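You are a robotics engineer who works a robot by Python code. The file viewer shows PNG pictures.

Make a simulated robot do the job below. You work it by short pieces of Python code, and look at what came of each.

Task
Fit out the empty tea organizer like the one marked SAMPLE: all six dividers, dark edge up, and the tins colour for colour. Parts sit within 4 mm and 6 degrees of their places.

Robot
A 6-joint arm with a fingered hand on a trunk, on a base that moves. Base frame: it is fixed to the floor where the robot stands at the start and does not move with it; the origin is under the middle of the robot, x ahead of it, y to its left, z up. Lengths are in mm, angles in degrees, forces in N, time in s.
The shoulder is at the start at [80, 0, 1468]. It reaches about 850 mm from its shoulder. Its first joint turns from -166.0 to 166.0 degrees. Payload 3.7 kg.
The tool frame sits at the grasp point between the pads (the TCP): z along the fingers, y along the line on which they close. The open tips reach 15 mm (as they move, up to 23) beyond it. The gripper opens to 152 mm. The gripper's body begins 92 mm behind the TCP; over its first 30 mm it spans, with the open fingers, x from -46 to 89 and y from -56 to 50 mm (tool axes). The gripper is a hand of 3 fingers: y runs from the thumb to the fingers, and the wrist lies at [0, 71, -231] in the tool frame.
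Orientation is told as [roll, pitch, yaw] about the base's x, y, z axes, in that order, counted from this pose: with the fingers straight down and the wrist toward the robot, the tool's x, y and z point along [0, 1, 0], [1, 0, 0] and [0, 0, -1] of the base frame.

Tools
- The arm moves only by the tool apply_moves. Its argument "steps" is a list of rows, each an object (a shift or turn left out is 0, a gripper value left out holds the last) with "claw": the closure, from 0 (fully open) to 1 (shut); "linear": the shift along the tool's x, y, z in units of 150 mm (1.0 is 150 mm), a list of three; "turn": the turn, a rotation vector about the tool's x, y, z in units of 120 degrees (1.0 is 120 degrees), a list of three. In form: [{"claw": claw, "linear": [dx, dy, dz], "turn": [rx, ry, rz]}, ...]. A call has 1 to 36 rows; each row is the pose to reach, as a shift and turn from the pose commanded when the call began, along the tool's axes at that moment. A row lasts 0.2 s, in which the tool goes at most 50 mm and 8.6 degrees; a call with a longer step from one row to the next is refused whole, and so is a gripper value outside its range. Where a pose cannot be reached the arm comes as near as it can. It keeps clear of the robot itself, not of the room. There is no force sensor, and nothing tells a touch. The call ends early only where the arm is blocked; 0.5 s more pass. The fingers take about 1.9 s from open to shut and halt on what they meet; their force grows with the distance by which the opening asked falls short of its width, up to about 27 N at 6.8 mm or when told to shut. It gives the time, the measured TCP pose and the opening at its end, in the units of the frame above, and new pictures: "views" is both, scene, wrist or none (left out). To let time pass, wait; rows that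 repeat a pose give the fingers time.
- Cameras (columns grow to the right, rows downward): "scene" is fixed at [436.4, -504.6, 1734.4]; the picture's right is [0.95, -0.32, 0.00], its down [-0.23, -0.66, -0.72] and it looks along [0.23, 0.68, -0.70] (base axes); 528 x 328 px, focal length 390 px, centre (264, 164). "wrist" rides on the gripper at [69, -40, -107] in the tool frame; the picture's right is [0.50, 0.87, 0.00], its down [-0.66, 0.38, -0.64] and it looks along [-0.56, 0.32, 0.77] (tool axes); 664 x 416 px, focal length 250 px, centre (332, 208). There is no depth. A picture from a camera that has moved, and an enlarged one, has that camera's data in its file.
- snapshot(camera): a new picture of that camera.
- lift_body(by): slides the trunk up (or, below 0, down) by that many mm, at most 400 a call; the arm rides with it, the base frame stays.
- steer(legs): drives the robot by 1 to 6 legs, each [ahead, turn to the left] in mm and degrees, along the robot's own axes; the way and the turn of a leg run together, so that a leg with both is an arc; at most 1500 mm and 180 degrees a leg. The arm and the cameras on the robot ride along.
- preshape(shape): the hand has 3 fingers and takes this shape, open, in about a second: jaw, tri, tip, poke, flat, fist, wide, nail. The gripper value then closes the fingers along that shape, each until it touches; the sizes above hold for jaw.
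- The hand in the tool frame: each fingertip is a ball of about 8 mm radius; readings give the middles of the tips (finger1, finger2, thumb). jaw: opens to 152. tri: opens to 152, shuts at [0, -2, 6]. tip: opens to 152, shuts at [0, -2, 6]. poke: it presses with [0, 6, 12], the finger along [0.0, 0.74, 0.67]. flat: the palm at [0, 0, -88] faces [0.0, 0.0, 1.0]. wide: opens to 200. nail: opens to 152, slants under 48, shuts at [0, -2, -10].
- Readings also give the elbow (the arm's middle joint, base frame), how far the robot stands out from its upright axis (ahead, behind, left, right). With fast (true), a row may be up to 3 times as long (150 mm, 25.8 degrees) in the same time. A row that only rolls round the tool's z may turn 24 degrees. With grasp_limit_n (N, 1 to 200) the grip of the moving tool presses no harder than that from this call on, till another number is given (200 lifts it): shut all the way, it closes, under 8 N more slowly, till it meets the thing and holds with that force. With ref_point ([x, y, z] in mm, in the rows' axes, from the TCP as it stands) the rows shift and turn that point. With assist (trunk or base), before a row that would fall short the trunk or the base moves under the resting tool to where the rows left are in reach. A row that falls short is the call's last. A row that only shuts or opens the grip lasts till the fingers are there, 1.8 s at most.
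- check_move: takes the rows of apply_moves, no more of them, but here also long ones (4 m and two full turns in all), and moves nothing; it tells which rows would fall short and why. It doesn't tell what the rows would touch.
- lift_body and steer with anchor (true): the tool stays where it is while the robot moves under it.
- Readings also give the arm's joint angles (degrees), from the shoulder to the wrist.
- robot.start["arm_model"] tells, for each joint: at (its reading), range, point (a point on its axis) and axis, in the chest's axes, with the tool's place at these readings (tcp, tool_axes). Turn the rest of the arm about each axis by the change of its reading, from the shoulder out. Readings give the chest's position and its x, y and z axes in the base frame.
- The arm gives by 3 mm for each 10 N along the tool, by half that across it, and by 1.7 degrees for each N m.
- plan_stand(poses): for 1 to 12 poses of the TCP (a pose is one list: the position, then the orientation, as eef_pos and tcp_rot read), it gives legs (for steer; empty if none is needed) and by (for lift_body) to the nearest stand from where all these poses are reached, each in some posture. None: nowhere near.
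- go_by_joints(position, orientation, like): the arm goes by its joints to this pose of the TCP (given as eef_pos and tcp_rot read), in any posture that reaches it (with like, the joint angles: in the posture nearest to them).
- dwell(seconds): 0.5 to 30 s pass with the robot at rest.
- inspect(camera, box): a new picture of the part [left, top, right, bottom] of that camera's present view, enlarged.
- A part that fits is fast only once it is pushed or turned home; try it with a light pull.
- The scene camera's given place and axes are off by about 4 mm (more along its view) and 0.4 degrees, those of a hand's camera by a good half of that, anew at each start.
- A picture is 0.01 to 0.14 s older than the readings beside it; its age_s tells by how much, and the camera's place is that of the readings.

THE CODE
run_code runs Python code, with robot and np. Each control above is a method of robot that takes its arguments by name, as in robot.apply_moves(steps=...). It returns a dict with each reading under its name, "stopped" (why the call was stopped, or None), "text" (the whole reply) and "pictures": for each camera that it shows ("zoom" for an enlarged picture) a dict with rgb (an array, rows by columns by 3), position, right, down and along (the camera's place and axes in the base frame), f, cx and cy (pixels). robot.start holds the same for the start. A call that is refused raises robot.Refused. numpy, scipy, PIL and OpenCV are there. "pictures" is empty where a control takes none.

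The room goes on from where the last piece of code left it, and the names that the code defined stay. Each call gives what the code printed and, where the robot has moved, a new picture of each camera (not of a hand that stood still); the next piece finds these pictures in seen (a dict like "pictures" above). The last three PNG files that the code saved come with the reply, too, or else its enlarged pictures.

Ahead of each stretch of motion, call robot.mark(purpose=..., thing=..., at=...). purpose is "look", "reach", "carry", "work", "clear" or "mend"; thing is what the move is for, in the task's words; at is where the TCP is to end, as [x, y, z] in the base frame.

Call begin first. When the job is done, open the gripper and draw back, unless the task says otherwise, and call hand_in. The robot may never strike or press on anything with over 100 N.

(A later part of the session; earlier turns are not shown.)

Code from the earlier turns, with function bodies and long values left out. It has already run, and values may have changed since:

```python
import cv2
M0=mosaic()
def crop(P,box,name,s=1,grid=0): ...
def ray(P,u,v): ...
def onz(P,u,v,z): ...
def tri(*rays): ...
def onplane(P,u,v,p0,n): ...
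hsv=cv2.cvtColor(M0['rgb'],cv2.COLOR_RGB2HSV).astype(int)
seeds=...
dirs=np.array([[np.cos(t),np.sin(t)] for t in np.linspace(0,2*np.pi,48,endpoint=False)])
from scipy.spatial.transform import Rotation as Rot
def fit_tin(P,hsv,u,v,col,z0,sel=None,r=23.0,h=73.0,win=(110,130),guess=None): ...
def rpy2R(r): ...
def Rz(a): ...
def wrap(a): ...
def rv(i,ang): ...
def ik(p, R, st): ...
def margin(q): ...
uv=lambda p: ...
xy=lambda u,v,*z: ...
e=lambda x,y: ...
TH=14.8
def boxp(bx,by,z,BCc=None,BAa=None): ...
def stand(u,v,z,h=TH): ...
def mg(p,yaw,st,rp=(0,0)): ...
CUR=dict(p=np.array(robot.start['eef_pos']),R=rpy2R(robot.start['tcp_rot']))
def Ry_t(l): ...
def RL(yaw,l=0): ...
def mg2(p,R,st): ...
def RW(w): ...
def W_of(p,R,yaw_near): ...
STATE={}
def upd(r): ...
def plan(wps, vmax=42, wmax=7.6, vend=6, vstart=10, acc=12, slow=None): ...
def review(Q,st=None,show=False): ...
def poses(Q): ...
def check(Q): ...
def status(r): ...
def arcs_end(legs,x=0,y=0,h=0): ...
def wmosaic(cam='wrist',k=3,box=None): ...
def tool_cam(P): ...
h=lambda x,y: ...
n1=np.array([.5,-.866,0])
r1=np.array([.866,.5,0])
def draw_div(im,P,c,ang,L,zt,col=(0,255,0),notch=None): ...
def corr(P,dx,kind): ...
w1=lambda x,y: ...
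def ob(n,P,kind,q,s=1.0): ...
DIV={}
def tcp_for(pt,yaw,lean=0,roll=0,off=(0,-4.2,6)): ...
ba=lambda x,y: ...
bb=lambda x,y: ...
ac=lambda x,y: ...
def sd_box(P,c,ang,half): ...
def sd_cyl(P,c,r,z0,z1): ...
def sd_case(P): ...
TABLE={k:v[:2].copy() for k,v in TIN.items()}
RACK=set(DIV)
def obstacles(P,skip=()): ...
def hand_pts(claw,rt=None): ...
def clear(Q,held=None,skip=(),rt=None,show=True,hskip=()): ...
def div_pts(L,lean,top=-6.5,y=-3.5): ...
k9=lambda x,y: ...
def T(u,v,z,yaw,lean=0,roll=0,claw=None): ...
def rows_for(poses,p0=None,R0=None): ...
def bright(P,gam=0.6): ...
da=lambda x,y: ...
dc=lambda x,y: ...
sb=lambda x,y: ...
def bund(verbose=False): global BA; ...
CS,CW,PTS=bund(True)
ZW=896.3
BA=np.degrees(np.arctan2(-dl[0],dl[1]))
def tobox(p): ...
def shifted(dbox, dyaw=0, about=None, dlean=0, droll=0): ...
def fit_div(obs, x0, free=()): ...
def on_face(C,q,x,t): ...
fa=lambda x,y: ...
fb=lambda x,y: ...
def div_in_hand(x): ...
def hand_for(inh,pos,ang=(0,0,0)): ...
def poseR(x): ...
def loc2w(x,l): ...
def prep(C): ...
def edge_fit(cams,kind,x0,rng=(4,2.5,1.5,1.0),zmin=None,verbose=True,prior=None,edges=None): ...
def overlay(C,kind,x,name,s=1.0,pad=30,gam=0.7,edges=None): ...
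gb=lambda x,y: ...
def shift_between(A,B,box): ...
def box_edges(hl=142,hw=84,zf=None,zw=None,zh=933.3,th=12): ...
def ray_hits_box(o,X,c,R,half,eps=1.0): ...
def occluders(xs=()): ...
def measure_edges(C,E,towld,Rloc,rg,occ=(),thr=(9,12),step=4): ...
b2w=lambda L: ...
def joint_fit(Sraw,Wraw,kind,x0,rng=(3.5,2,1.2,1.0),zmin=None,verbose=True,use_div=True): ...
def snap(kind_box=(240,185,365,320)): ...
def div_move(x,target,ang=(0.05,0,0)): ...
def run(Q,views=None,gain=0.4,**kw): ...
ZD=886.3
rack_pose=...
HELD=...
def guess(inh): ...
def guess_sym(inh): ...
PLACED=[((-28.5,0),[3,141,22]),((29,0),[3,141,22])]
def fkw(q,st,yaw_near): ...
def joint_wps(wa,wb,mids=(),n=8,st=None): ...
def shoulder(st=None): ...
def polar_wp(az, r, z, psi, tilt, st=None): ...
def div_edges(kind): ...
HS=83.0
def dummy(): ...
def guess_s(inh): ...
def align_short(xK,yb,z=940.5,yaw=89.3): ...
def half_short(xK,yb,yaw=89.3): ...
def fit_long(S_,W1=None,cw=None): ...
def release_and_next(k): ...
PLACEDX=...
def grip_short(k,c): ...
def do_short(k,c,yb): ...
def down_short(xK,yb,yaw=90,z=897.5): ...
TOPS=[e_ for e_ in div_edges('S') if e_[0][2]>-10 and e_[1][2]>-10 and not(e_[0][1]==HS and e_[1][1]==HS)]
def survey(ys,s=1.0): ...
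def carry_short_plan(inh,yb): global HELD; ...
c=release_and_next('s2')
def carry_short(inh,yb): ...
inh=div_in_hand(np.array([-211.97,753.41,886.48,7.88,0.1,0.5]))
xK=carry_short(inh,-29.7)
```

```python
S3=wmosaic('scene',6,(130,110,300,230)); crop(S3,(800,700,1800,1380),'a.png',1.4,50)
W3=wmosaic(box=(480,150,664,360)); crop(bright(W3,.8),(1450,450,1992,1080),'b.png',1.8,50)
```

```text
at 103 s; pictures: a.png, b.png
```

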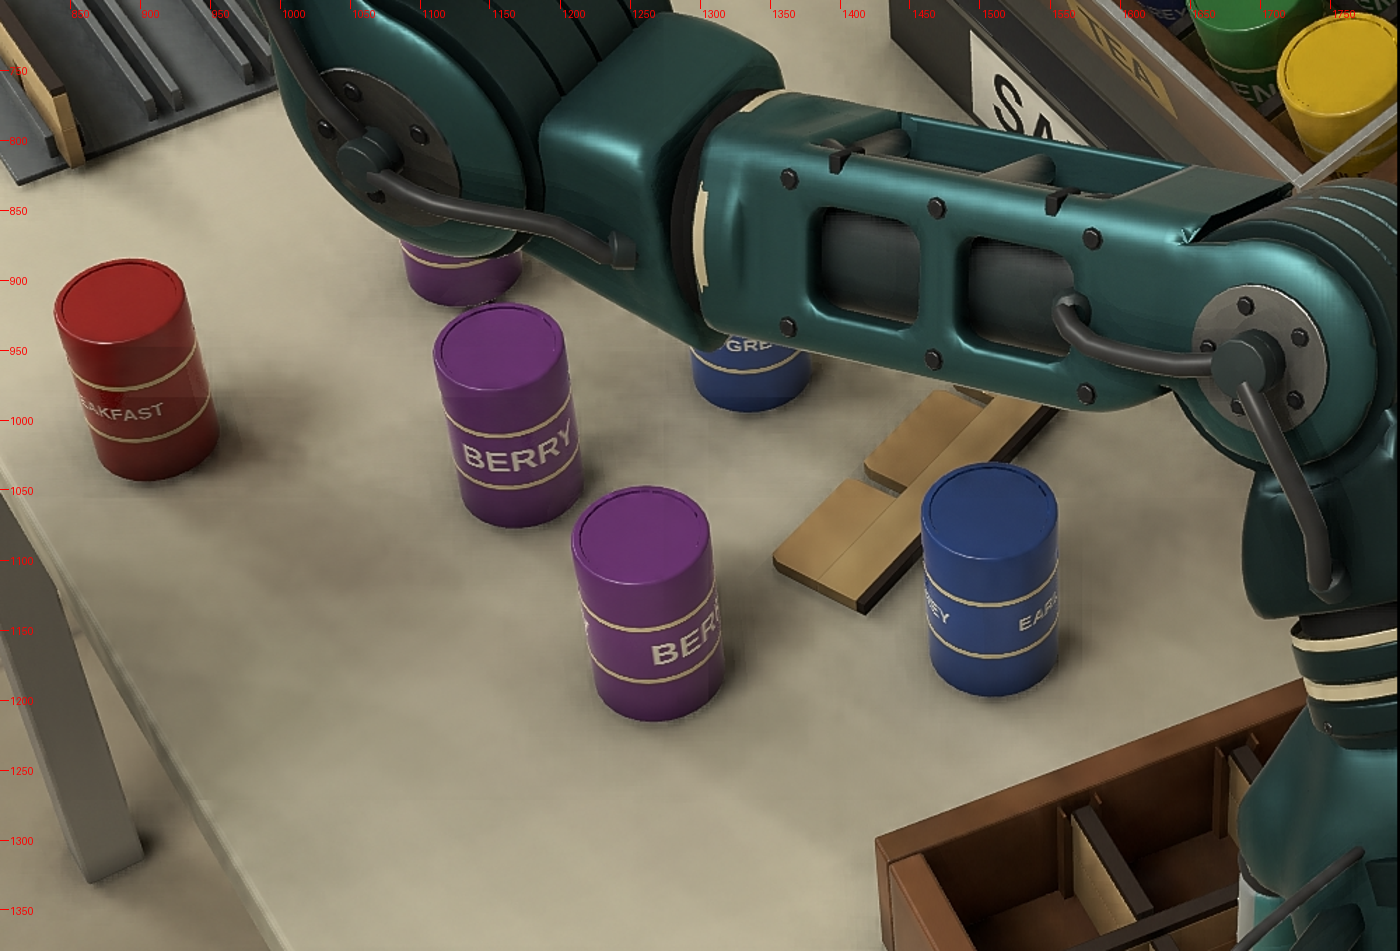

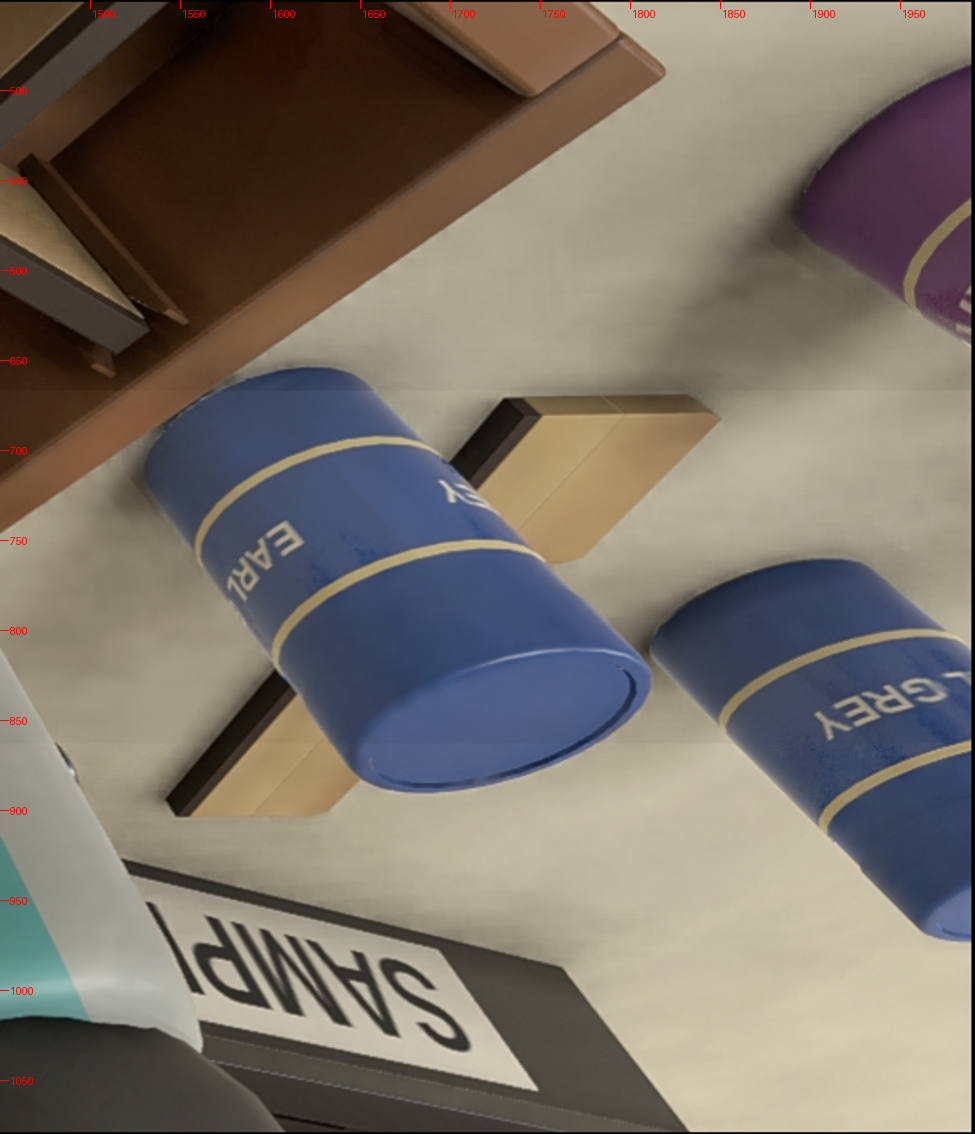

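```python
ZT=838.8
Sc=corr(S3,CS,'scene'); Wc=corr(W3,np.array([2.02,0.17,-2.13,-0.14,-0.04,0.27]),'wrist')
s3=lambda x,y:(800+x/1.4,700+y/1.4); w3=lambda x,y:(1450+x/1.8,450+y/1.8)
print('tri',tri(ray(Sc,*s3(866,613)),ray(Wc,*w3(505,398))),tri(ray(Sc,*s3(864,601)),ray(Wc,*w3(526,417))))
A=onz(Wc,*w3(505,398),ZT); B=onz(Wc,*w3(165,799),ZT); A2=onz(Sc,*s3(866,613),ZT); B2=onz(Sc,*s3(1055,415),ZT)
print(uv(A),uv(B),np.linalg.norm(A-B),uv(A2),uv(B2))
dd=(B2-A2)/np.linalg.norm(B2-A2); nn=np.array([-dd[1],dd[0],0]); FC=A2+83*dd+22*nn; FB=np.degrees(np.arctan2(nn[1],nn[0]))
print('centre',FC,uv(FC),'beta world',FB,'table',FB-TH)
Mc=corr(M0,CS,'scene')
SEL=dict(P1=dirs[:,1]<0.3,P2=(dirs[:,1]>-0.4),G3=(dirs[:,1]<0.1)&(dirs[:,0]>-0.9))
for k in TABLE:
    p,e=fit_tin(Mc,hsv,*seeds[k],k[0],ZT,SEL.get(k),guess=TABLE[k]); TABLE[k]=p
    print(k,p,uv(p),round(e,1),'rel',np.array([(p-FC[:2])@dd[:2],(p-FC[:2])@nn[:2]]).round(0))
h3=cv2.cvtColor(S3['rgb'],cv2.COLOR_RGB2HSV).astype(int)
for k in('R1','P2','P3','B2'): print(k,fit_tin(Sc,h3,*seeds[k],k[0],ZT,SEL.get(k),guess=TABLE[k])[0]-TABLE[k])
dummy()
```

```text
tri (array([614.58, 286.51, 837.11]), [0.12315990288377111, 0.12315990288392967]) (array([614.49, 287.81, 842.36]), [0.1003145970260281, 0.10031459702598626])
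[666.57 117.2  838.8 ] [819.16 181.6  838.8 ] 165.6313433170062 [666.78 118.73 838.8 ] [781.01 166.72 838.8 ]
centre [666.71 353.16 838.8 ] [734.77 171.16 838.8 ] beta world 127.58521672178115 table 112.78521672178115
R1 [380.67 461.51] [485.91 348.96] 3.3 rel [-161.  260.]
P1 [511.91 520.35] [627.81 372.33] 2.9 rel [-21. 227.]
P2 [508.78 391.1 ] [591.78 248.17] 1.7 rel [-102.  126.]
P3 [535.93 281.52] [590.04 135.3 ] 3.9 rel [-147.   23.]
B1 [607.3  422.76] [695.11 253.62] 4.2 rel [-5. 91.]
B2 [653.28 253.15] [696.25  77.89] 7.8 rel [-72. -71.]
R2 [863.04 172.12] [878.35 -54.02] 4.5 rel [  45. -263.]
Y1 [955.82 209.68] [977.64 -41.4 ] 2.7 rel [ 142. -290.]
G1 [1059.05  321.35] [1105.96   40.2 ] 3.6 rel [ 292. -265.]
Y2 [973.52 110.91] [ 969.52 -141.41] 5.3 rel [  95. -379.]
G2 [1076.38  118.05] [1070.79 -160.78] 4.9 rel [ 181. -436.]
B3 [927.64  -6.49] [ 895.18 -243.19] 6.6 rel [ -13. -444.]
R3 [1053.46   -4.3 ] [1017.39 -273.21] 6.0 rel [  88. -519.]
G3 [1133.22   32.33] [1103.85 -258.17] 1.0 rel [ 174. -539.]
Y3 [1109.17  -75.55] [1053.05 -356.32] 5.7 rel [  89. -610.]
R1 [0.   0.21]
P2 [-0.06  0.07]
P3 [-0.06 -0.1 ]
B2 [-0.01 -0.05]
at 103 s; pictures: a.png
```

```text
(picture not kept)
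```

```python
st=CUR['st']
def flat_tcp(c,beta,z,shift=18,y=-11):
    R=RL(beta); return np.r_[c[:2],0]+np.array([0,0,z])-R@np.array([shift,y,0])   # plate centre lies at tool x=+shift
Gf=flat_tcp(FC,FB,ZT+14); print(uv(Gf))
PC=boxp(-78,144,0); 
for bt in (50,58,66):
    beta=bt+TH; Pf=flat_tcp(PC,beta,ZW+14)
    for pitch in (8,15):
        R=RW([0,0,0,beta,0,-(90-pitch)]); nb=np.array([np.cos(np.radians(beta)),np.sin(np.radians(beta)),0]); lf=np.array([-nb[1],nb[0],0])
        pt=PC+[0,0,ZW+3]+58*lf-7*nb; Hh=pt-R@np.array([0,-4.6,6])
        print(bt,pitch,[(zc,round(mg2(Gf,RL(FB),(*st[:3],zc))),round(mg2(Gf+[0,0,95],RL(FB),(*st[:3],zc))),round(mg2(Pf,RL(beta),(*st[:3],zc))),round(mg2(Hh,R,(*st[:3],zc))),round(mg2(Hh-45*R[:,2],R,(*st[:3],zc)))) for zc in (1468,1420,1380,1340)])
print(R[:,2],R[:,1],ik(Hh,R,(*st[:3],1380)))
dummy()
```

```text
[747.11 188.27 852.8 ]
50 8 [(1468, 38, 22, 21, -99, -99), (1420, 30, 13, 13, 6, 3), (1380, 23, 6, 6, -4, -1), (1340, 16, -2, 0, -13, -11)]
50 15 [(1468, 38, 22, 21, 18, 2), (1420, 30, 13, 13, 4, 5), (1380, 23, 6, 6, -5, -5), (1340, 16, -2, 0, -13, -13)]
58 8 [(1468, 38, 22, 26, -99, -99), (1420, 30, 13, 18, 10, -99), (1380, 23, 6, 11, -3, 4), (1340, 16, -2, 4, -12, -8)]
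58 15 [(1468, 38, 22, 26, 5, -99), (1420, 30, 13, 18, 5, 9), (1380, 23, 6, 11, -5, -3), (1340, 16, -2, 4, -13, -12)]
66 8 [(1468, 38, 22, 31, -99, -99), (1420, 30, 13, 22, -99, -99), (1380, 23, 6, 15, 0, -99), (1340, 16, -2, 8, -11, -4)]
66 15 [(1468, 38, 22, 31, -99, -99), (1420, 30, 13, 22, 8, -2), (1380, 23, 6, 15, -3, 1), (1340, 16, -2, 8, -12, -9)]
[ 0.15  0.95 -0.26] [0.04 0.26 0.97] [  90.66   24.95    0.     61.31   14.54 -118.34 -154.11]
at 103 s; pictures: a.png
```

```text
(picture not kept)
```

```python
PC=boxp(-82,140,0)
for bt in (25,31,37,43):
    beta=bt+TH; Pf=flat_tcp(PC,beta,ZW+14)
    for pitch in (6,12):
        R=RW([0,0,0,beta,0,-(90-pitch)]); nb=np.array([np.cos(np.radians(beta)),np.sin(np.radians(beta)),0]); lf=np.array([-nb[1],nb[0],0])
        pt=PC+[0,0,ZW+3]+58*lf-7*nb; Hh=pt-R@np.array([0,-4.6,6])
        print(bt,pitch,[(zc,round(mg2(Pf,RL(beta),(*st[:3],zc))),round(mg2(Pf+[0,0,25],RL(beta),(*st[:3],zc))),round(mg2(Hh,R,(*st[:3],zc))),round(mg2(Hh-40*R[:,2],R,(*st[:3],zc)))) for zc in (1468,1440,1420)],ik(Hh,R,(*st[:3],1468)))
dummy()
```

```text
25 6 [(1468, 8, 4, 17, 18), (1440, 3, -1, 10, 9), (1420, 0, -4, 6, 4)] [ 108.95   12.51    0.     52.19   29.92  -97.7  -139.52]
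25 12 [(1468, 8, 4, 16, 14), (1440, 3, -1, 9, 7), (1420, 0, -4, 5, 3)] [ 107.47    8.15    0.     64.15   27.07  -99.3  -135.24]
31 6 [(1468, 11, 7, 18, 4), (1440, 6, 2, 10, 11), (1420, 3, -1, 5, 5)] [ 106.66   17.68    0.     44.12   27.7   -96.75 -143.86]
31 12 [(1468, 11, 7, 16, 15), (1440, 6, 2, 9, 7), (1420, 3, -1, 4, 3)] [ 105.36   12.36    0.     58.25   25.16  -99.41 -139.35]
37 6 [(1468, 14, 10, 8, -99), (1440, 10, 6, 11, 12), (1420, 6, 2, 5, 7)] [ 104.29   23.99    0.     33.12   25.4   -93.96 -148.77]
37 12 [(1468, 14, 10, 16, 17), (1440, 10, 6, 9, 9), (1420, 6, 2, 4, 3)] [ 103.15   16.79    0.     51.53   23.16  -98.78 -143.58]
43 6 [(1468, 18, 13, -99, -99), (1440, 13, 9, 13, -99), (1420, 10, 6, 6, 10)] None
43 12 [(1468, 18, 13, 18, 3), (1440, 13, 9, 9, 11), (1420, 10, 6, 4, 5)] [ 100.86   21.64    0.     43.56   21.09  -97.17 -147.95]
at 103 s; pictures: a.png
```

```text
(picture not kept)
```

```python
def hand_pts(claw,rt=None):
    rt=(8+76*(1-claw)) if rt is None else rt
    rp=np.interp(rt,[8,14,20,25,84],[44,45,51.6,54,68]); rd=np.interp(rt,[8,14,20,25,84],[25,27,34.7,38,82]); zd=np.interp(rt,[14,25,84],[-13,-11,-14])
    ch=np.array([[rt,5.5,9],[(rt+rd)/2,(5.5+zd)/2,10.5],[rd,zd,9.5],[rp,-43,10],[38,-88,12]]); ch=np.concatenate([np.linspace(ch[i],ch[i+1],5) for i in range(4)])
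    out=[np.c_[ch[:,0]*np.cos(t),ch[:,0]*np.sin(t),ch[:,1],ch[:,2]] for t in np.radians([30,150,270])]
    out.append([[0,0,-125,50],[0,20,-165,45],[0,71,-231,55],[69,-40,-107,18]])
    return np.concatenate(out)
PLACED[-1]=((0,28.4),[83,3,22])
w=CUR['w']; ug,vg=uv(Gf)[:2]
wps=[T(690,-80,958,92,0,0,0.8),T(722,90,960,108,0,0,0.5),[Gf[0],Gf[1]-4,935,FB,0,0,0.45],[Gf[0],Gf[1],880,FB,0,0,0.45]]
Q=plan(wps,vstart=10,vend=6); m=review(Q); s=clear(Q)
if check(Q) and m>0 and s[0][1][0]>5:
    robot.mark(purpose='mend',thing='fallen short divider',at=Gf.tolist())
    r=run(Q,gain=0.6); print(r['fingertips'])
    W4=wmosaic(); crop(bright(W4,.85),(300,0,1700,1248),'a.png',0.9,100)
    S4=wmosaic('scene',6,(200,130,300,215)); crop(S4,(1250,830,1750,1250),'b.png',2,50)
```

```text
rows 14 min margin 24.1 at 10 min j2 -10.2
clear: [('hand-case', 10.0, 11), ('hand-B1', 25.2, 13), ('hand-table', 26.7, 13), ('hand-B2', 33.5, 8), ('hand-div0', 42.1, 0), ('hand-div3', 44.6, 1), ('hand-div1', 44.8, 0)]
check: every row is in reach
t 106.5 pos [673.4, 371.5, 879.3] err [-0.9 -1.4 -0.7 -0.2  0.  -0.1] w 82.5 q [  -4.  -10.    0.  104.  -38.  -82. -107.] zc 1468.2 stopped None
[[42.9, 24.9, 6.0], [-42.8, 24.6, 5.5], [0.1, -49.6, 5.7]]
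at 106 s; pictures: scene, wrist, a.png, b.png
```

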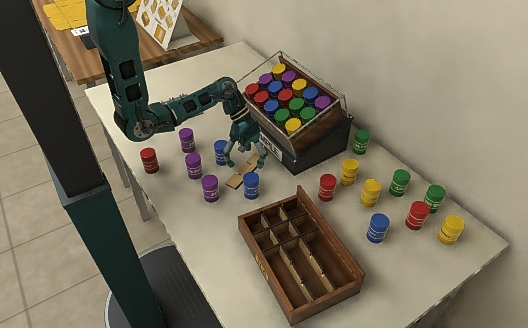

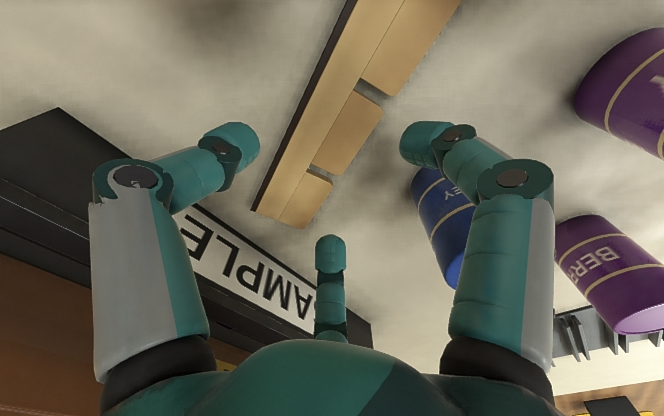

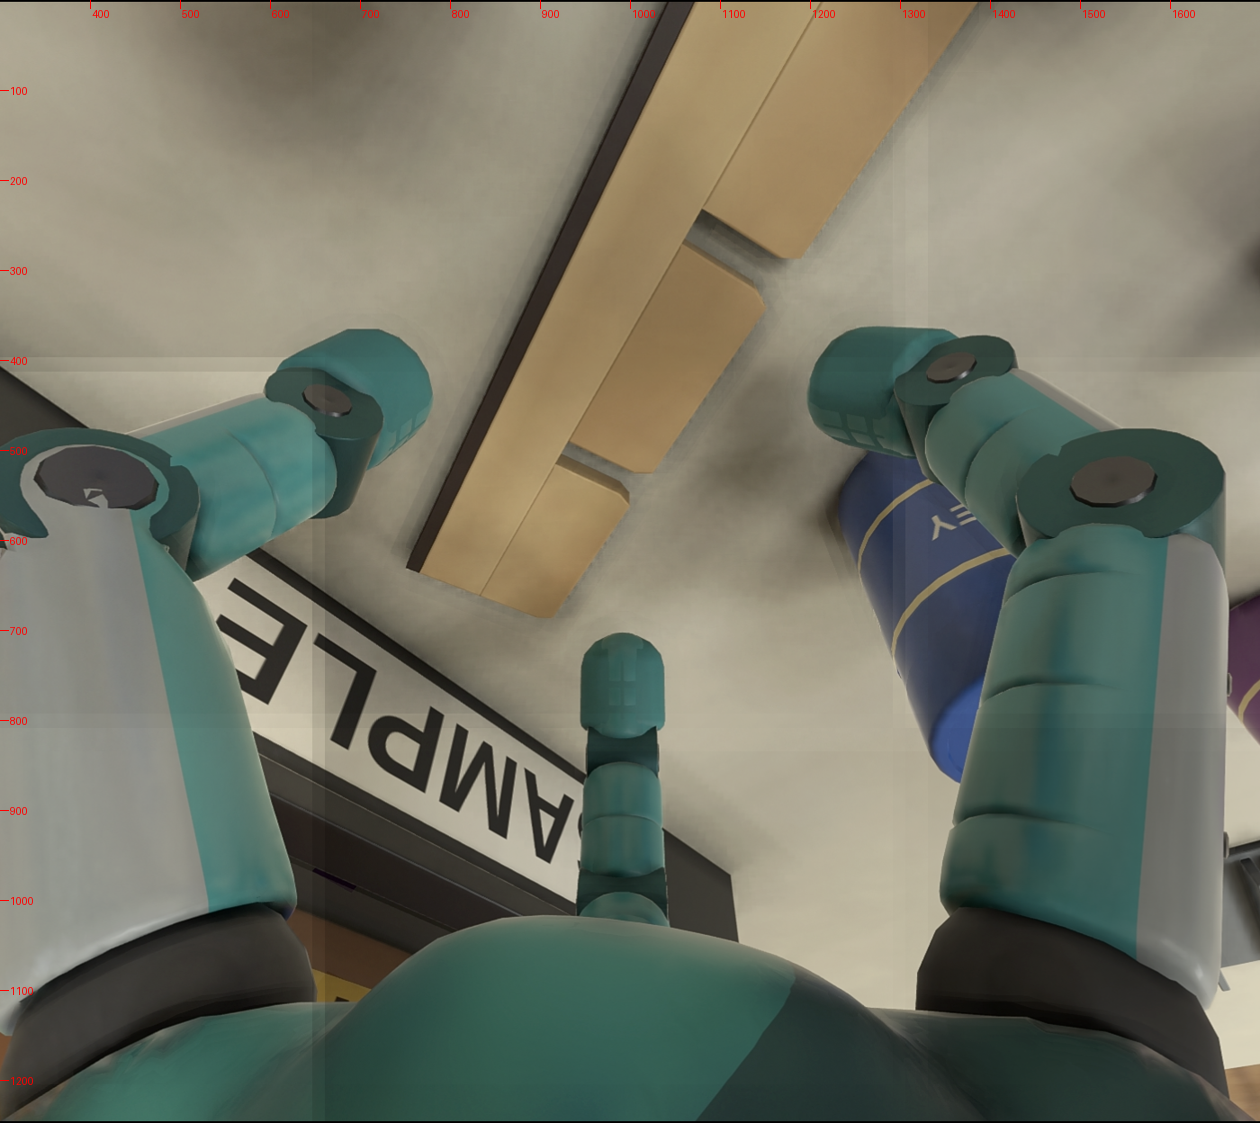

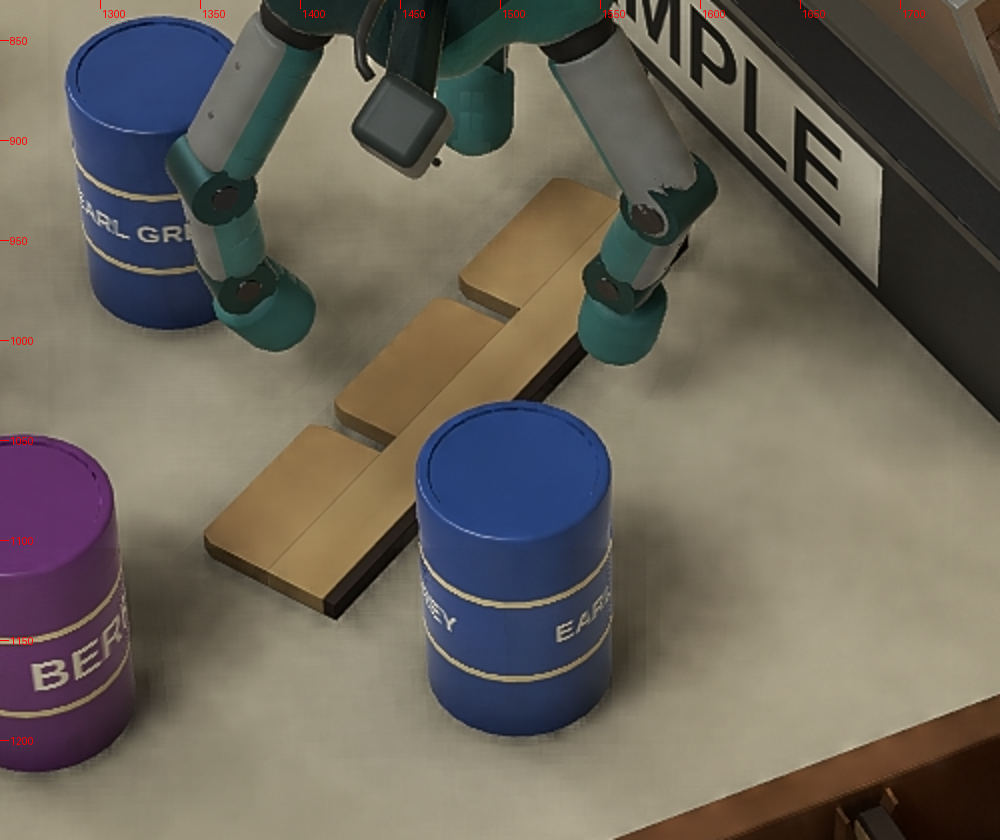

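```python
CW=np.array([2.0,0.1,-1.0,-0.1,-0.05,0.22])
x0=np.r_[tobox(FC-22*nn+[0,0,3]),wrap(FB+180-BA),0,90]; print(x0)
Wc=corr(W4,CW,'wrist'); Sc=corr(S4,CS,'scene')
pr=[.02,.02,.02,.02,3,3]
xw=edge_fit([Wc],'S',x0,prior=pr); xs=edge_fit([Sc],'S',x0,prior=[.02,.02,3,.02,3,3]); xb=edge_fit([Wc,Sc],'S',x0,prior=pr)
for x in(xw,xs,xb): print(CUR['R'].T@(loc2w(x,[0,0,-22])-CUR['p']))
overlay(Wc,'S',xw,'a.png',0.9)
Tc=tool_cam(corr(W4,CW,'wrist'))
print('thumb',[onplane(Tc,*k9(*q),np.array([o_,0,0]),np.array([1.,0,0]))[1:] for q,o_ in[((96,477),11.5),((327,399),9.5)]],'f1',[(lambda X:np.array([X@r1,X[2]]))(onplane(Tc,*k9(*q),n1*o_,n1)) for q,o_ in[((1113,480),11.5),((951,366),9.5)]])
```

```text
[ 28.53 336.11 841.8  -59.18   0.    90.  ]
edge fit [ 28.69 336.95 841.08 -58.93   0.03  90.01] inliers [(93, 93)] sd [0.15 0.12 0.39 0.06 0.12 0.1 ]
edge fit [ 27.21 334.73 841.8  -58.8   -0.05  89.99] inliers [(62, 66)] sd [0.12 0.15 0.1  0.11 0.14 0.1 ]
edge fit [ 28.57 337.02 839.73 -59.03   0.59  90.  ] inliers [(89, 91), (56, 66)] sd [0.17 0.14 0.22 0.06 0.16 0.1 ]
[ 16.61 -10.11  38.49]
[ 19.06 -11.26  37.77]
[16.64 -9.98 39.84]
thumb [array([-66.37, -49.97]), array([-54.08, -17.61])] f1 [array([ 63.69, -49.65]), array([ 60.07, -14.6 ])]
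at 106 s; pictures: a.png
```

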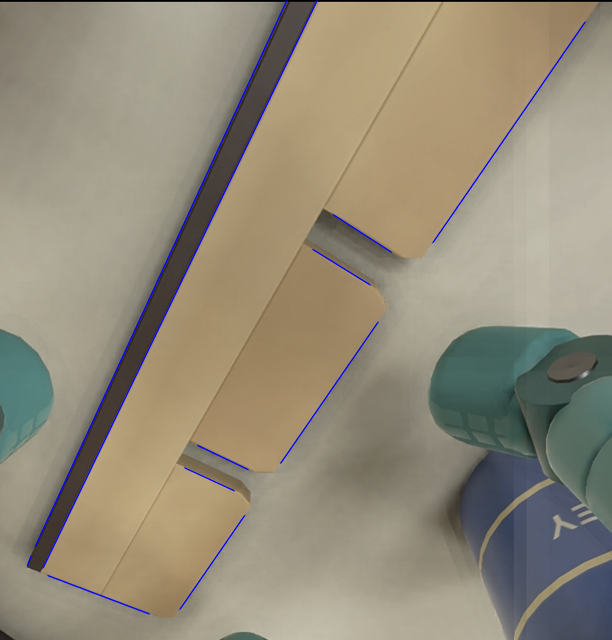

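```python
R=CUR['R']; p=CUR['p']+R@np.array([-1,1.4,28.0])
Q=plan([[*p,*CUR['w'][3:]]],vmax=12,acc=4,vstart=6,vend=3); review(Q); r=run(Q,gain=0); print(r['fingertips'])
r=robot.apply_moves(steps=[dict(claw=1.0)],grasp_limit_n=6); CUR['claw']=1.0; print(r['gripper_width'],r['fingertips'],r['clock'],r['eef_pos'])
W4=wmosaic(); crop(bright(W4,.85),(500,0,1500,900),'a.png',0.9,100)
```

```text
rows 4 min margin 34.7 at 0 min j2 -9.8
t 107.5 pos [675.5, 374.3, 854.9] err [ 1.8  0.5  3.3 -0.1 -0.1 -0.1] w 82.8 q [  -5.   -9.    0.   98.  -38.  -78. -104.] zc 1468.1 stopped None
[[42.9, 24.9, 6.0], [-42.8, 24.6, 5.5], [0.1, -49.6, 5.7]]
74.9 [[42.4, 24.5, 5.5], [-40.7, 24.0, 6.1], [0.1, -43.4, 5.3]] 108.2 [675.1, 375.3, 856.1]
at 108 s; pictures: scene, wrist, a.png
```

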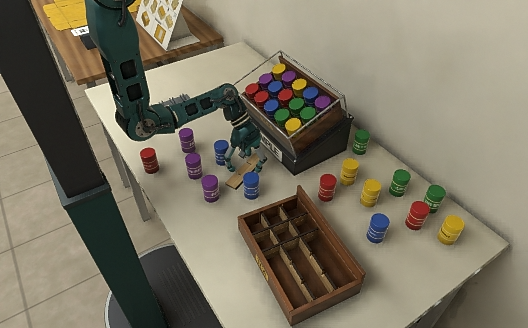

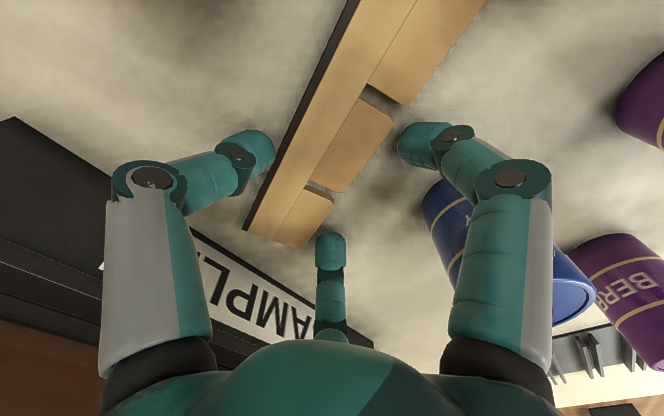

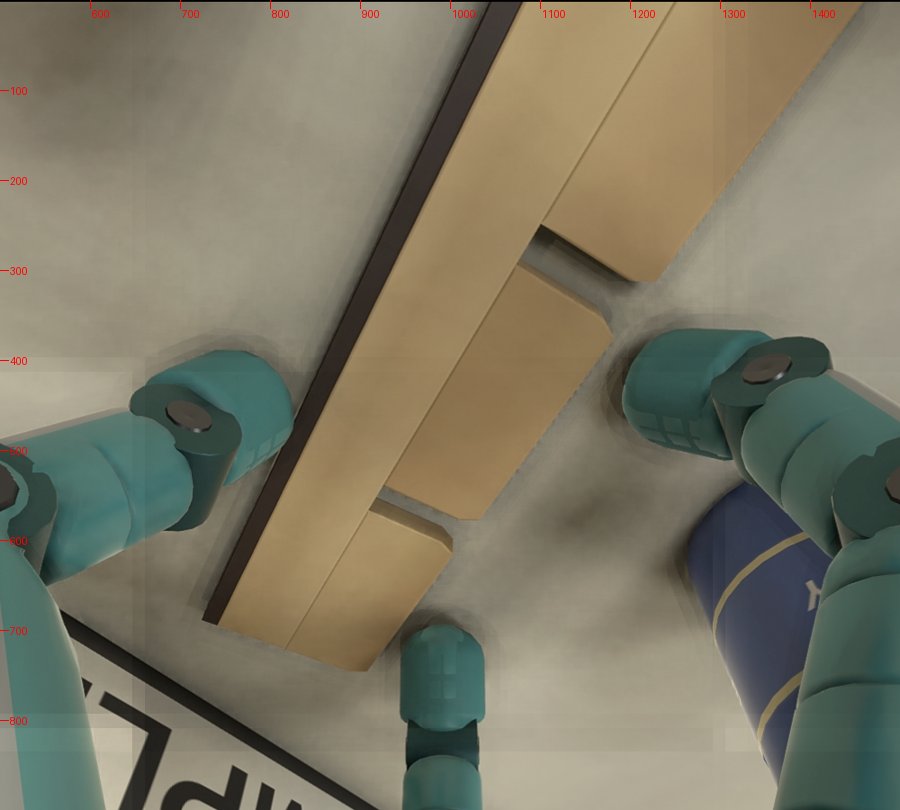

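```python
Wc=corr(W4,CW,'wrist'); xw2=edge_fit([Wc],'S',xw,prior=pr)
tl=tool_cam(Wc); Rm=rpy2R(r['tcp_rot'])
print('plate in camera frame now/before',np.array([(loc2w(x,[0,0,-22])-C['position'])@np.array([C['right'],C['down'],C['along']]).T for x,C in((xw2,Wc),(xw,corr(dict(W4,position=W4['position']),CW,'wrist')))])[0])
mount=np.array([69,-40,-107.])+CW[:3]
print('tool frame',W4['R'].T@(loc2w(xw2,[0,0,-22])-Wc['position'])+mount)
dummy()
```

```text
edge fit [ 27.54 335.71 842.17 -58.97   0.04  90.03] inliers [(82, 82)] sd [0.16 0.13 0.4  0.07 0.1  0.12]
plate in camera frame now/before [ -0.53 -34.72 129.54]
tool frame [ 21.12 -11.7   13.25]
at 108 s; pictures: a.png
```

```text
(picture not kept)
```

```python
w=CUR['w'].copy(); w[2]+=2.5
r=run(np.array([np.r_[w,1.0]]*3),gain=0,grasp_limit_n=7); print(r['fingertips'])
W4=wmosaic(); crop(bright(W4,.85),(500,0,1500,900),'a.png',0.9,100)
def in_tool(W,x,l=(0,0,-22)):
    C=corr(W,CW,'wrist'); Bc=np.array([C['right'],C['down'],C['along']]).T
    Bt=Rot.from_rotvec(np.radians(CW[3:])).as_matrix()@np.array([[.5,.866,0],[-.6629,.3827,-.6435],[-.5573,.3218,.7655]]).T
    return Bt@Bc.T@(loc2w(x,l)-C['position'])+np.array([69,-40,-107.])+CW[:3]
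xw2=edge_fit([corr(W4,CW,'wrist')],'S',xw2,prior=[.02,.02,.02,.02,.5,.5]); print(in_tool(W4,xw2))
```

```text
t 109.5 pos [674.7, 375.4, 856.5] err [ 1.   1.6  2.4 -0.1 -0.1  0.1] w 58.2 q [  -5.   -9.    0.   98.  -38.  -78. -104.] zc 1468.5 stopped None
[[34.1, 20.5, 6.6], [-33.5, 19.5, 6.0], [-0.2, -37.6, 5.1]]
edge fit [ 24.98 338.53 842.33 -60.15   0.07  90.22] inliers [(81, 81)] sd [0.18 0.17 0.62 0.08 0.41 0.56]
[21.56 -8.69 13.56]
at 109 s; pictures: scene, wrist, a.png
```

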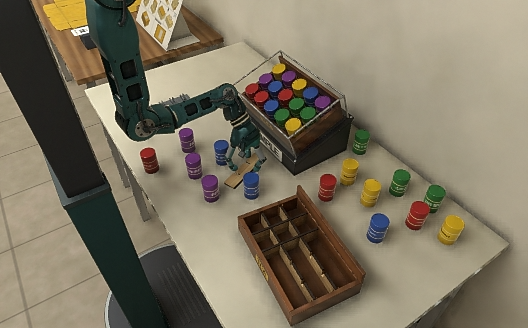

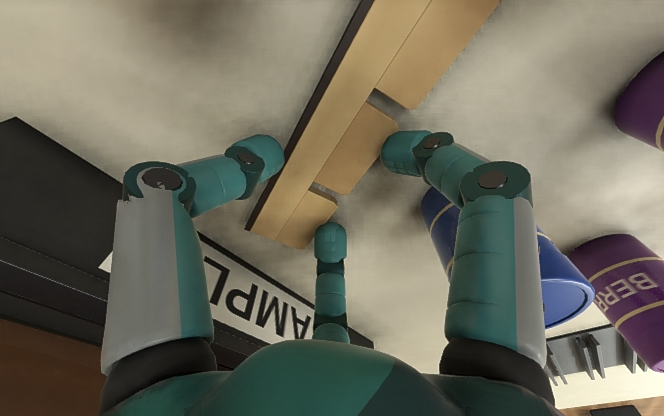

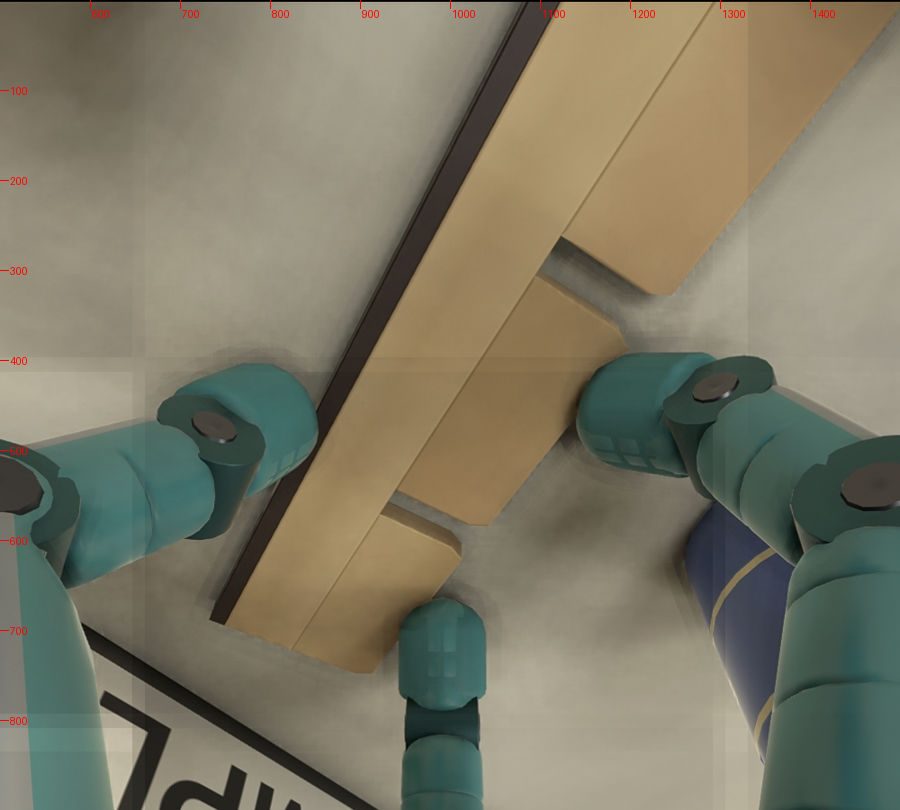

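```python
w=CUR['w'].copy()
r=run(np.array([np.r_[w[:2],w[2]+dz,w[3:],1.0] for dz in (5,13)]),gain=0.4); print(r['fingertips'])
W4=wmosaic(); crop(bright(W4,.85),(500,0,1500,900),'a.png',0.7,100)
xw3=edge_fit([corr(W4,CW,'wrist')],'S',xw2+[0,0,12,0,0,0],prior=[.02,.02,.02,.02,.1,.1]); print(in_tool(W4,xw3))
```

```text
t 110.4 pos [673.4, 373.9, 866.7] err [-0.3  0.1 -0.4  0.   0.1 -0. ] w 43.9 q [  -5.  -10.    0.  101.  -38.  -80. -105.] zc 1468.5 stopped None
[[21.8, 13.0, 6.5], [-20.8, 12.4, 7.3], [-0.2, -37.6, 5.1]]
edge fit [ 20.33 335.59 858.21 -60.82   3.55 129.12] inliers [(56, 56)] sd [1.75 1.64 5.85 0.33 3.38 0.81]
[ 25.91 -14.49  -5.71]
at 113 s; pictures: scene, wrist, a.png
```

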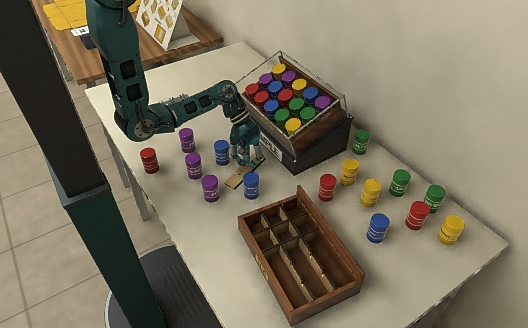

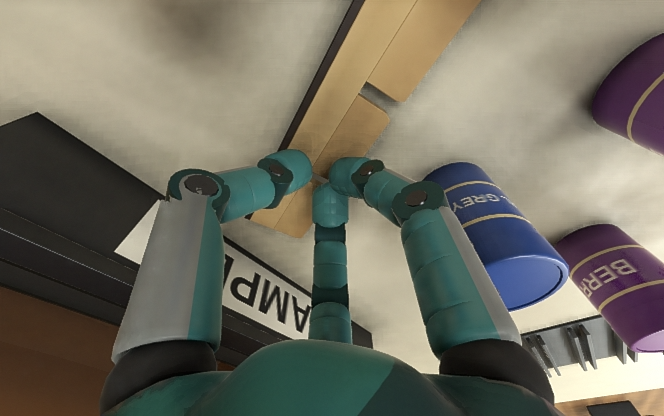

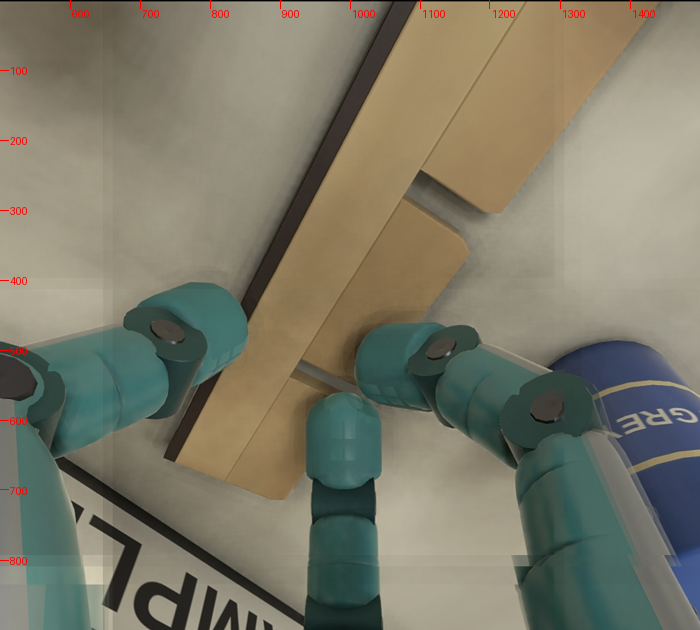

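```python
r=robot.dwell(seconds=0.5) if False else None
w=CUR['w'].copy(); G=tcp_for([*DIV['s1'],ZD-13.5],194.65,0,off=(0,-4.6,6)); ug,vg=uv(G)[:2]
wps=[[w[0],w[1],925,w[3]+2,0,0,0.9],T(722,235,952,130,0,-6,0.835),T(690,350,955,152,0,-6),T(590,490,948,172,0,-2),[G[0],G[1],G[2]+46,194.65,0,0]]
Q=plan(wps,vstart=10,vend=6); m=review(Q); s=clear(Q)
if check(Q) and m>0 and s[0][1][0]>5:
    robot.mark(purpose='reach',thing='short divider',at=G.tolist())
    r=run(Q,gain=0.7,grasp_limit_n=200)
    W2=wmosaic(); xr=edge_fit([corr(W2,CW,'wrist')],'S',rack_pose('s1'),zmin=856,prior=[0.02,0.02,2,.02,2,2]); c=boxp(*xr[:3])[:2]; print(c,DIV['s1'])
    S5=wmosaic('scene',6,(200,130,300,215)); xs=edge_fit([corr(S5,CS,'scene')],'S',np.r_[xw2[:2],841.8,xw2[3],0,90],prior=[.02,.02,3,.02,3,3]); overlay(corr(S5,CS,'scene'),'S',xs,'a.png',2)
```

```text
rows 17 min margin 10.4 at 12 min j2 -14.1
clear: [('hand-case', 11.7, 1), ('hand-table', 18.6, 0), ('hand-B1', 25.7, 4), ('hand-s1', 26.1, 16), ('hand-P1', 28.2, 9), ('hand-B2', 53.6, 0), ('hand-P2', 74.9, 5)]
check: every row is in reach
t 116.7 pos [344.1, 709.7, 924.1] err [ 0.5 -0.  -0.7 -0.1  0.   0.2] w 24.8 q [ -97.   11.    0.   89.  -41. -102.  -92.] zc 1468.5 stopped None
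edge fit [-255.86  747.62  886.29    7.7     0.      0.02] inliers [(91, 92)] sd [0.05 0.13 0.14 0.06 0.13 0.15]
[349.23 710.85] [348.04 710.9 ]
edge fit [ 25.44 335.13 841.8  -60.36  -0.01  90.01] inliers [(90, 91)] sd [0.12 0.12 0.1  0.07 0.09 0.1 ]
at 117 s; pictures: scene, wrist, a.png
```

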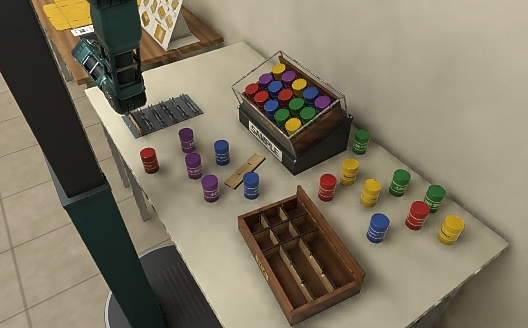

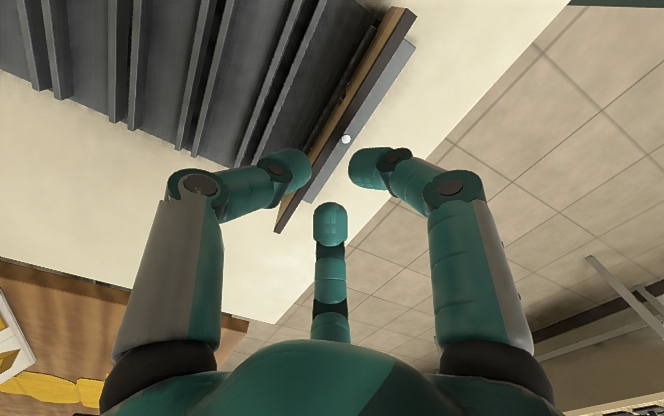

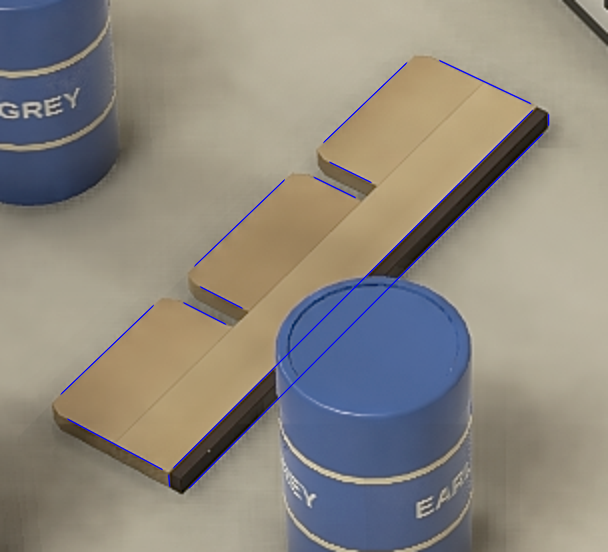

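```python
cc=(c*2+DIV['s1'])/3
G=tcp_for([*cc,ZD-14.5],194.6,0,off=(0,-3.9,6))
Q=plan([[G[0],G[1],G[2]+26,194.6,0,0],[*G,194.6,0,0]],vmax=18,acc=5,vstart=8,vend=5); review(Q); clear(Q)
r=run(Q); assert np.linalg.norm(STATE['err'][:3])<3.8
r=robot.apply_moves(steps=[dict(claw=1.0)]); CUR['claw']=1.0; print(r['gripper_width'],r['fingertips'],r['clock'])
W2=wmosaic(); xr=edge_fit([corr(W2,CW,'wrist')],'S',np.r_[tobox(np.r_[cc,ZD]),7.8,0,0],zmin=856,prior=[0.02,0.02,.3,.02,1,1]); inh=div_in_hand(xr); print(inh[0],in_tool(W2,xr,(0,0,0)))
overlay(corr(W2,CW,'wrist'),'S',xr,'a.png',0.8); RACK.discard('s1')
```

```text
rows 5 min margin 14.2 at 0 min j2 10.8
clear: [('hand-s1', 1.4, 4), ('hand-table', 24.5, 4), ('hand-P1', 148.8, 4), ('hand-R1', 166.8, 4), ('hand-case', 226.0, 0), ('hand-P2', 252.4, 4), ('hand-B1', 277.3, 4)]
t 118.1 pos [343.7, 710.5, 877.6] err [-1.4  0.6 -0.2 -0.2 -0.1  0.2] w 24.8 q [-96.  12.   0.  79. -40. -94. -86.] zc 1468.5 stopped None
5.3 [[6.5, 4.9, 4.0], [-6.3, 4.7, 6.0], [-0.5, -13.4, 6.9]] 119.4
edge fit [-252.4   746.44  886.04    7.19    0.05    2.45] inliers [(86, 86)] sd [0.15 0.19 0.41 0.1  0.28 0.65]
[ 2.12 -8.03 -8.31] [ 1.77 -6.2  -9.76]
at 119 s; pictures: scene, wrist, a.png
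```

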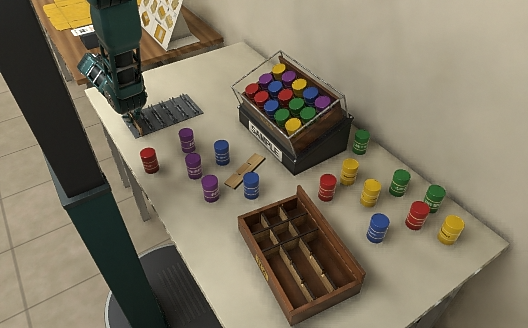

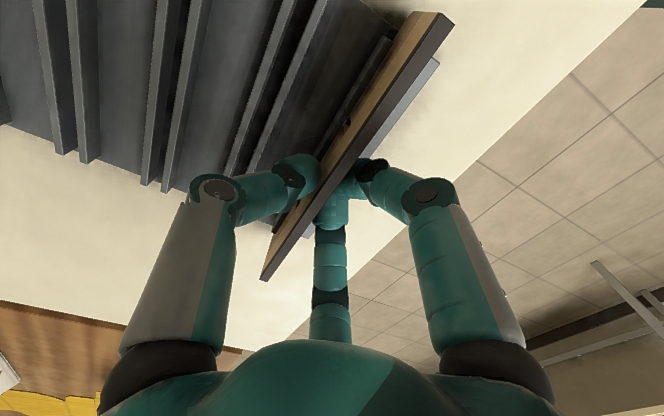

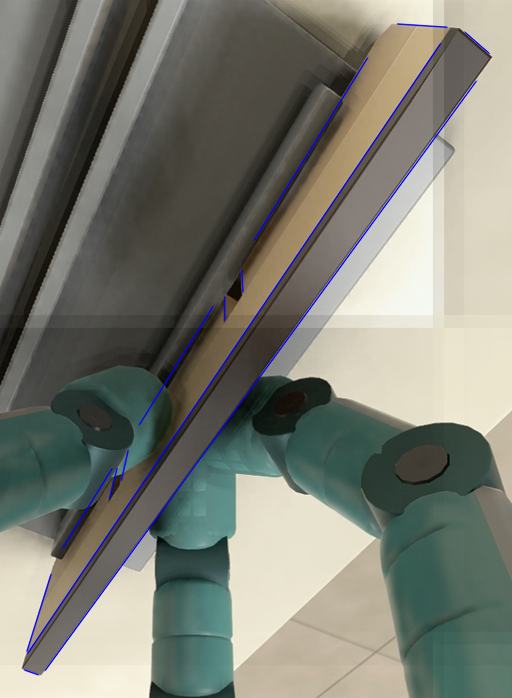

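```python
robot.mark(purpose='carry',thing='short divider',at=boxp(0,-83,900).tolist())
w=CUR['w'].copy(); u0,v0=uv(w[:3])[:2]
Q=plan([[w[0],w[1],w[2]+25,w[3],0,0],T(u0+8,v0-6,w[2]+60,179,0,0)],vmax=22,acc=6,vstart=6,vend=8); review(Q)
r=run(Q); print(r['fingertips'])
W2=wmosaic(); x0=guess(inh); x0[5]=0.5; xr=edge_fit([corr(W2,CW,'wrist')],'S',x0,prior=[0.02,0.02,.05,.02,.1,.1]); inh=div_in_hand(xr); print(inh[0],in_tool(W2,xr,(0,0,0)))
overlay(corr(W2,CW,'wrist'),'S',xr,'a.png',0.8)
```

```text
rows 5 min margin 10.7 at 4 min j2 10.2
t 120.9 pos [355.5, 707.5, 938.0] err [ 1.7  1.2  0.3  0.2  0.1 -0.2] w 5.6 q [ -95.   10.    0.   94.  -41. -104.  -96.] zc 1468.5 stopped None
[[4.4, 3.2, 5.2], [-4.6, 3.1, 4.8], [0.0, -13.1, 6.0]]
edge fit [-243.91  742.92  947.96    7.12    0.82    1.59] inliers [(107, 108)] sd [0.14 0.23 0.45 0.12 0.37 0.17]
[  0.95  -7.17 -10.14] [  1.79  -6.09 -10.22]
at 121 s; pictures: scene, wrist, a.png
```

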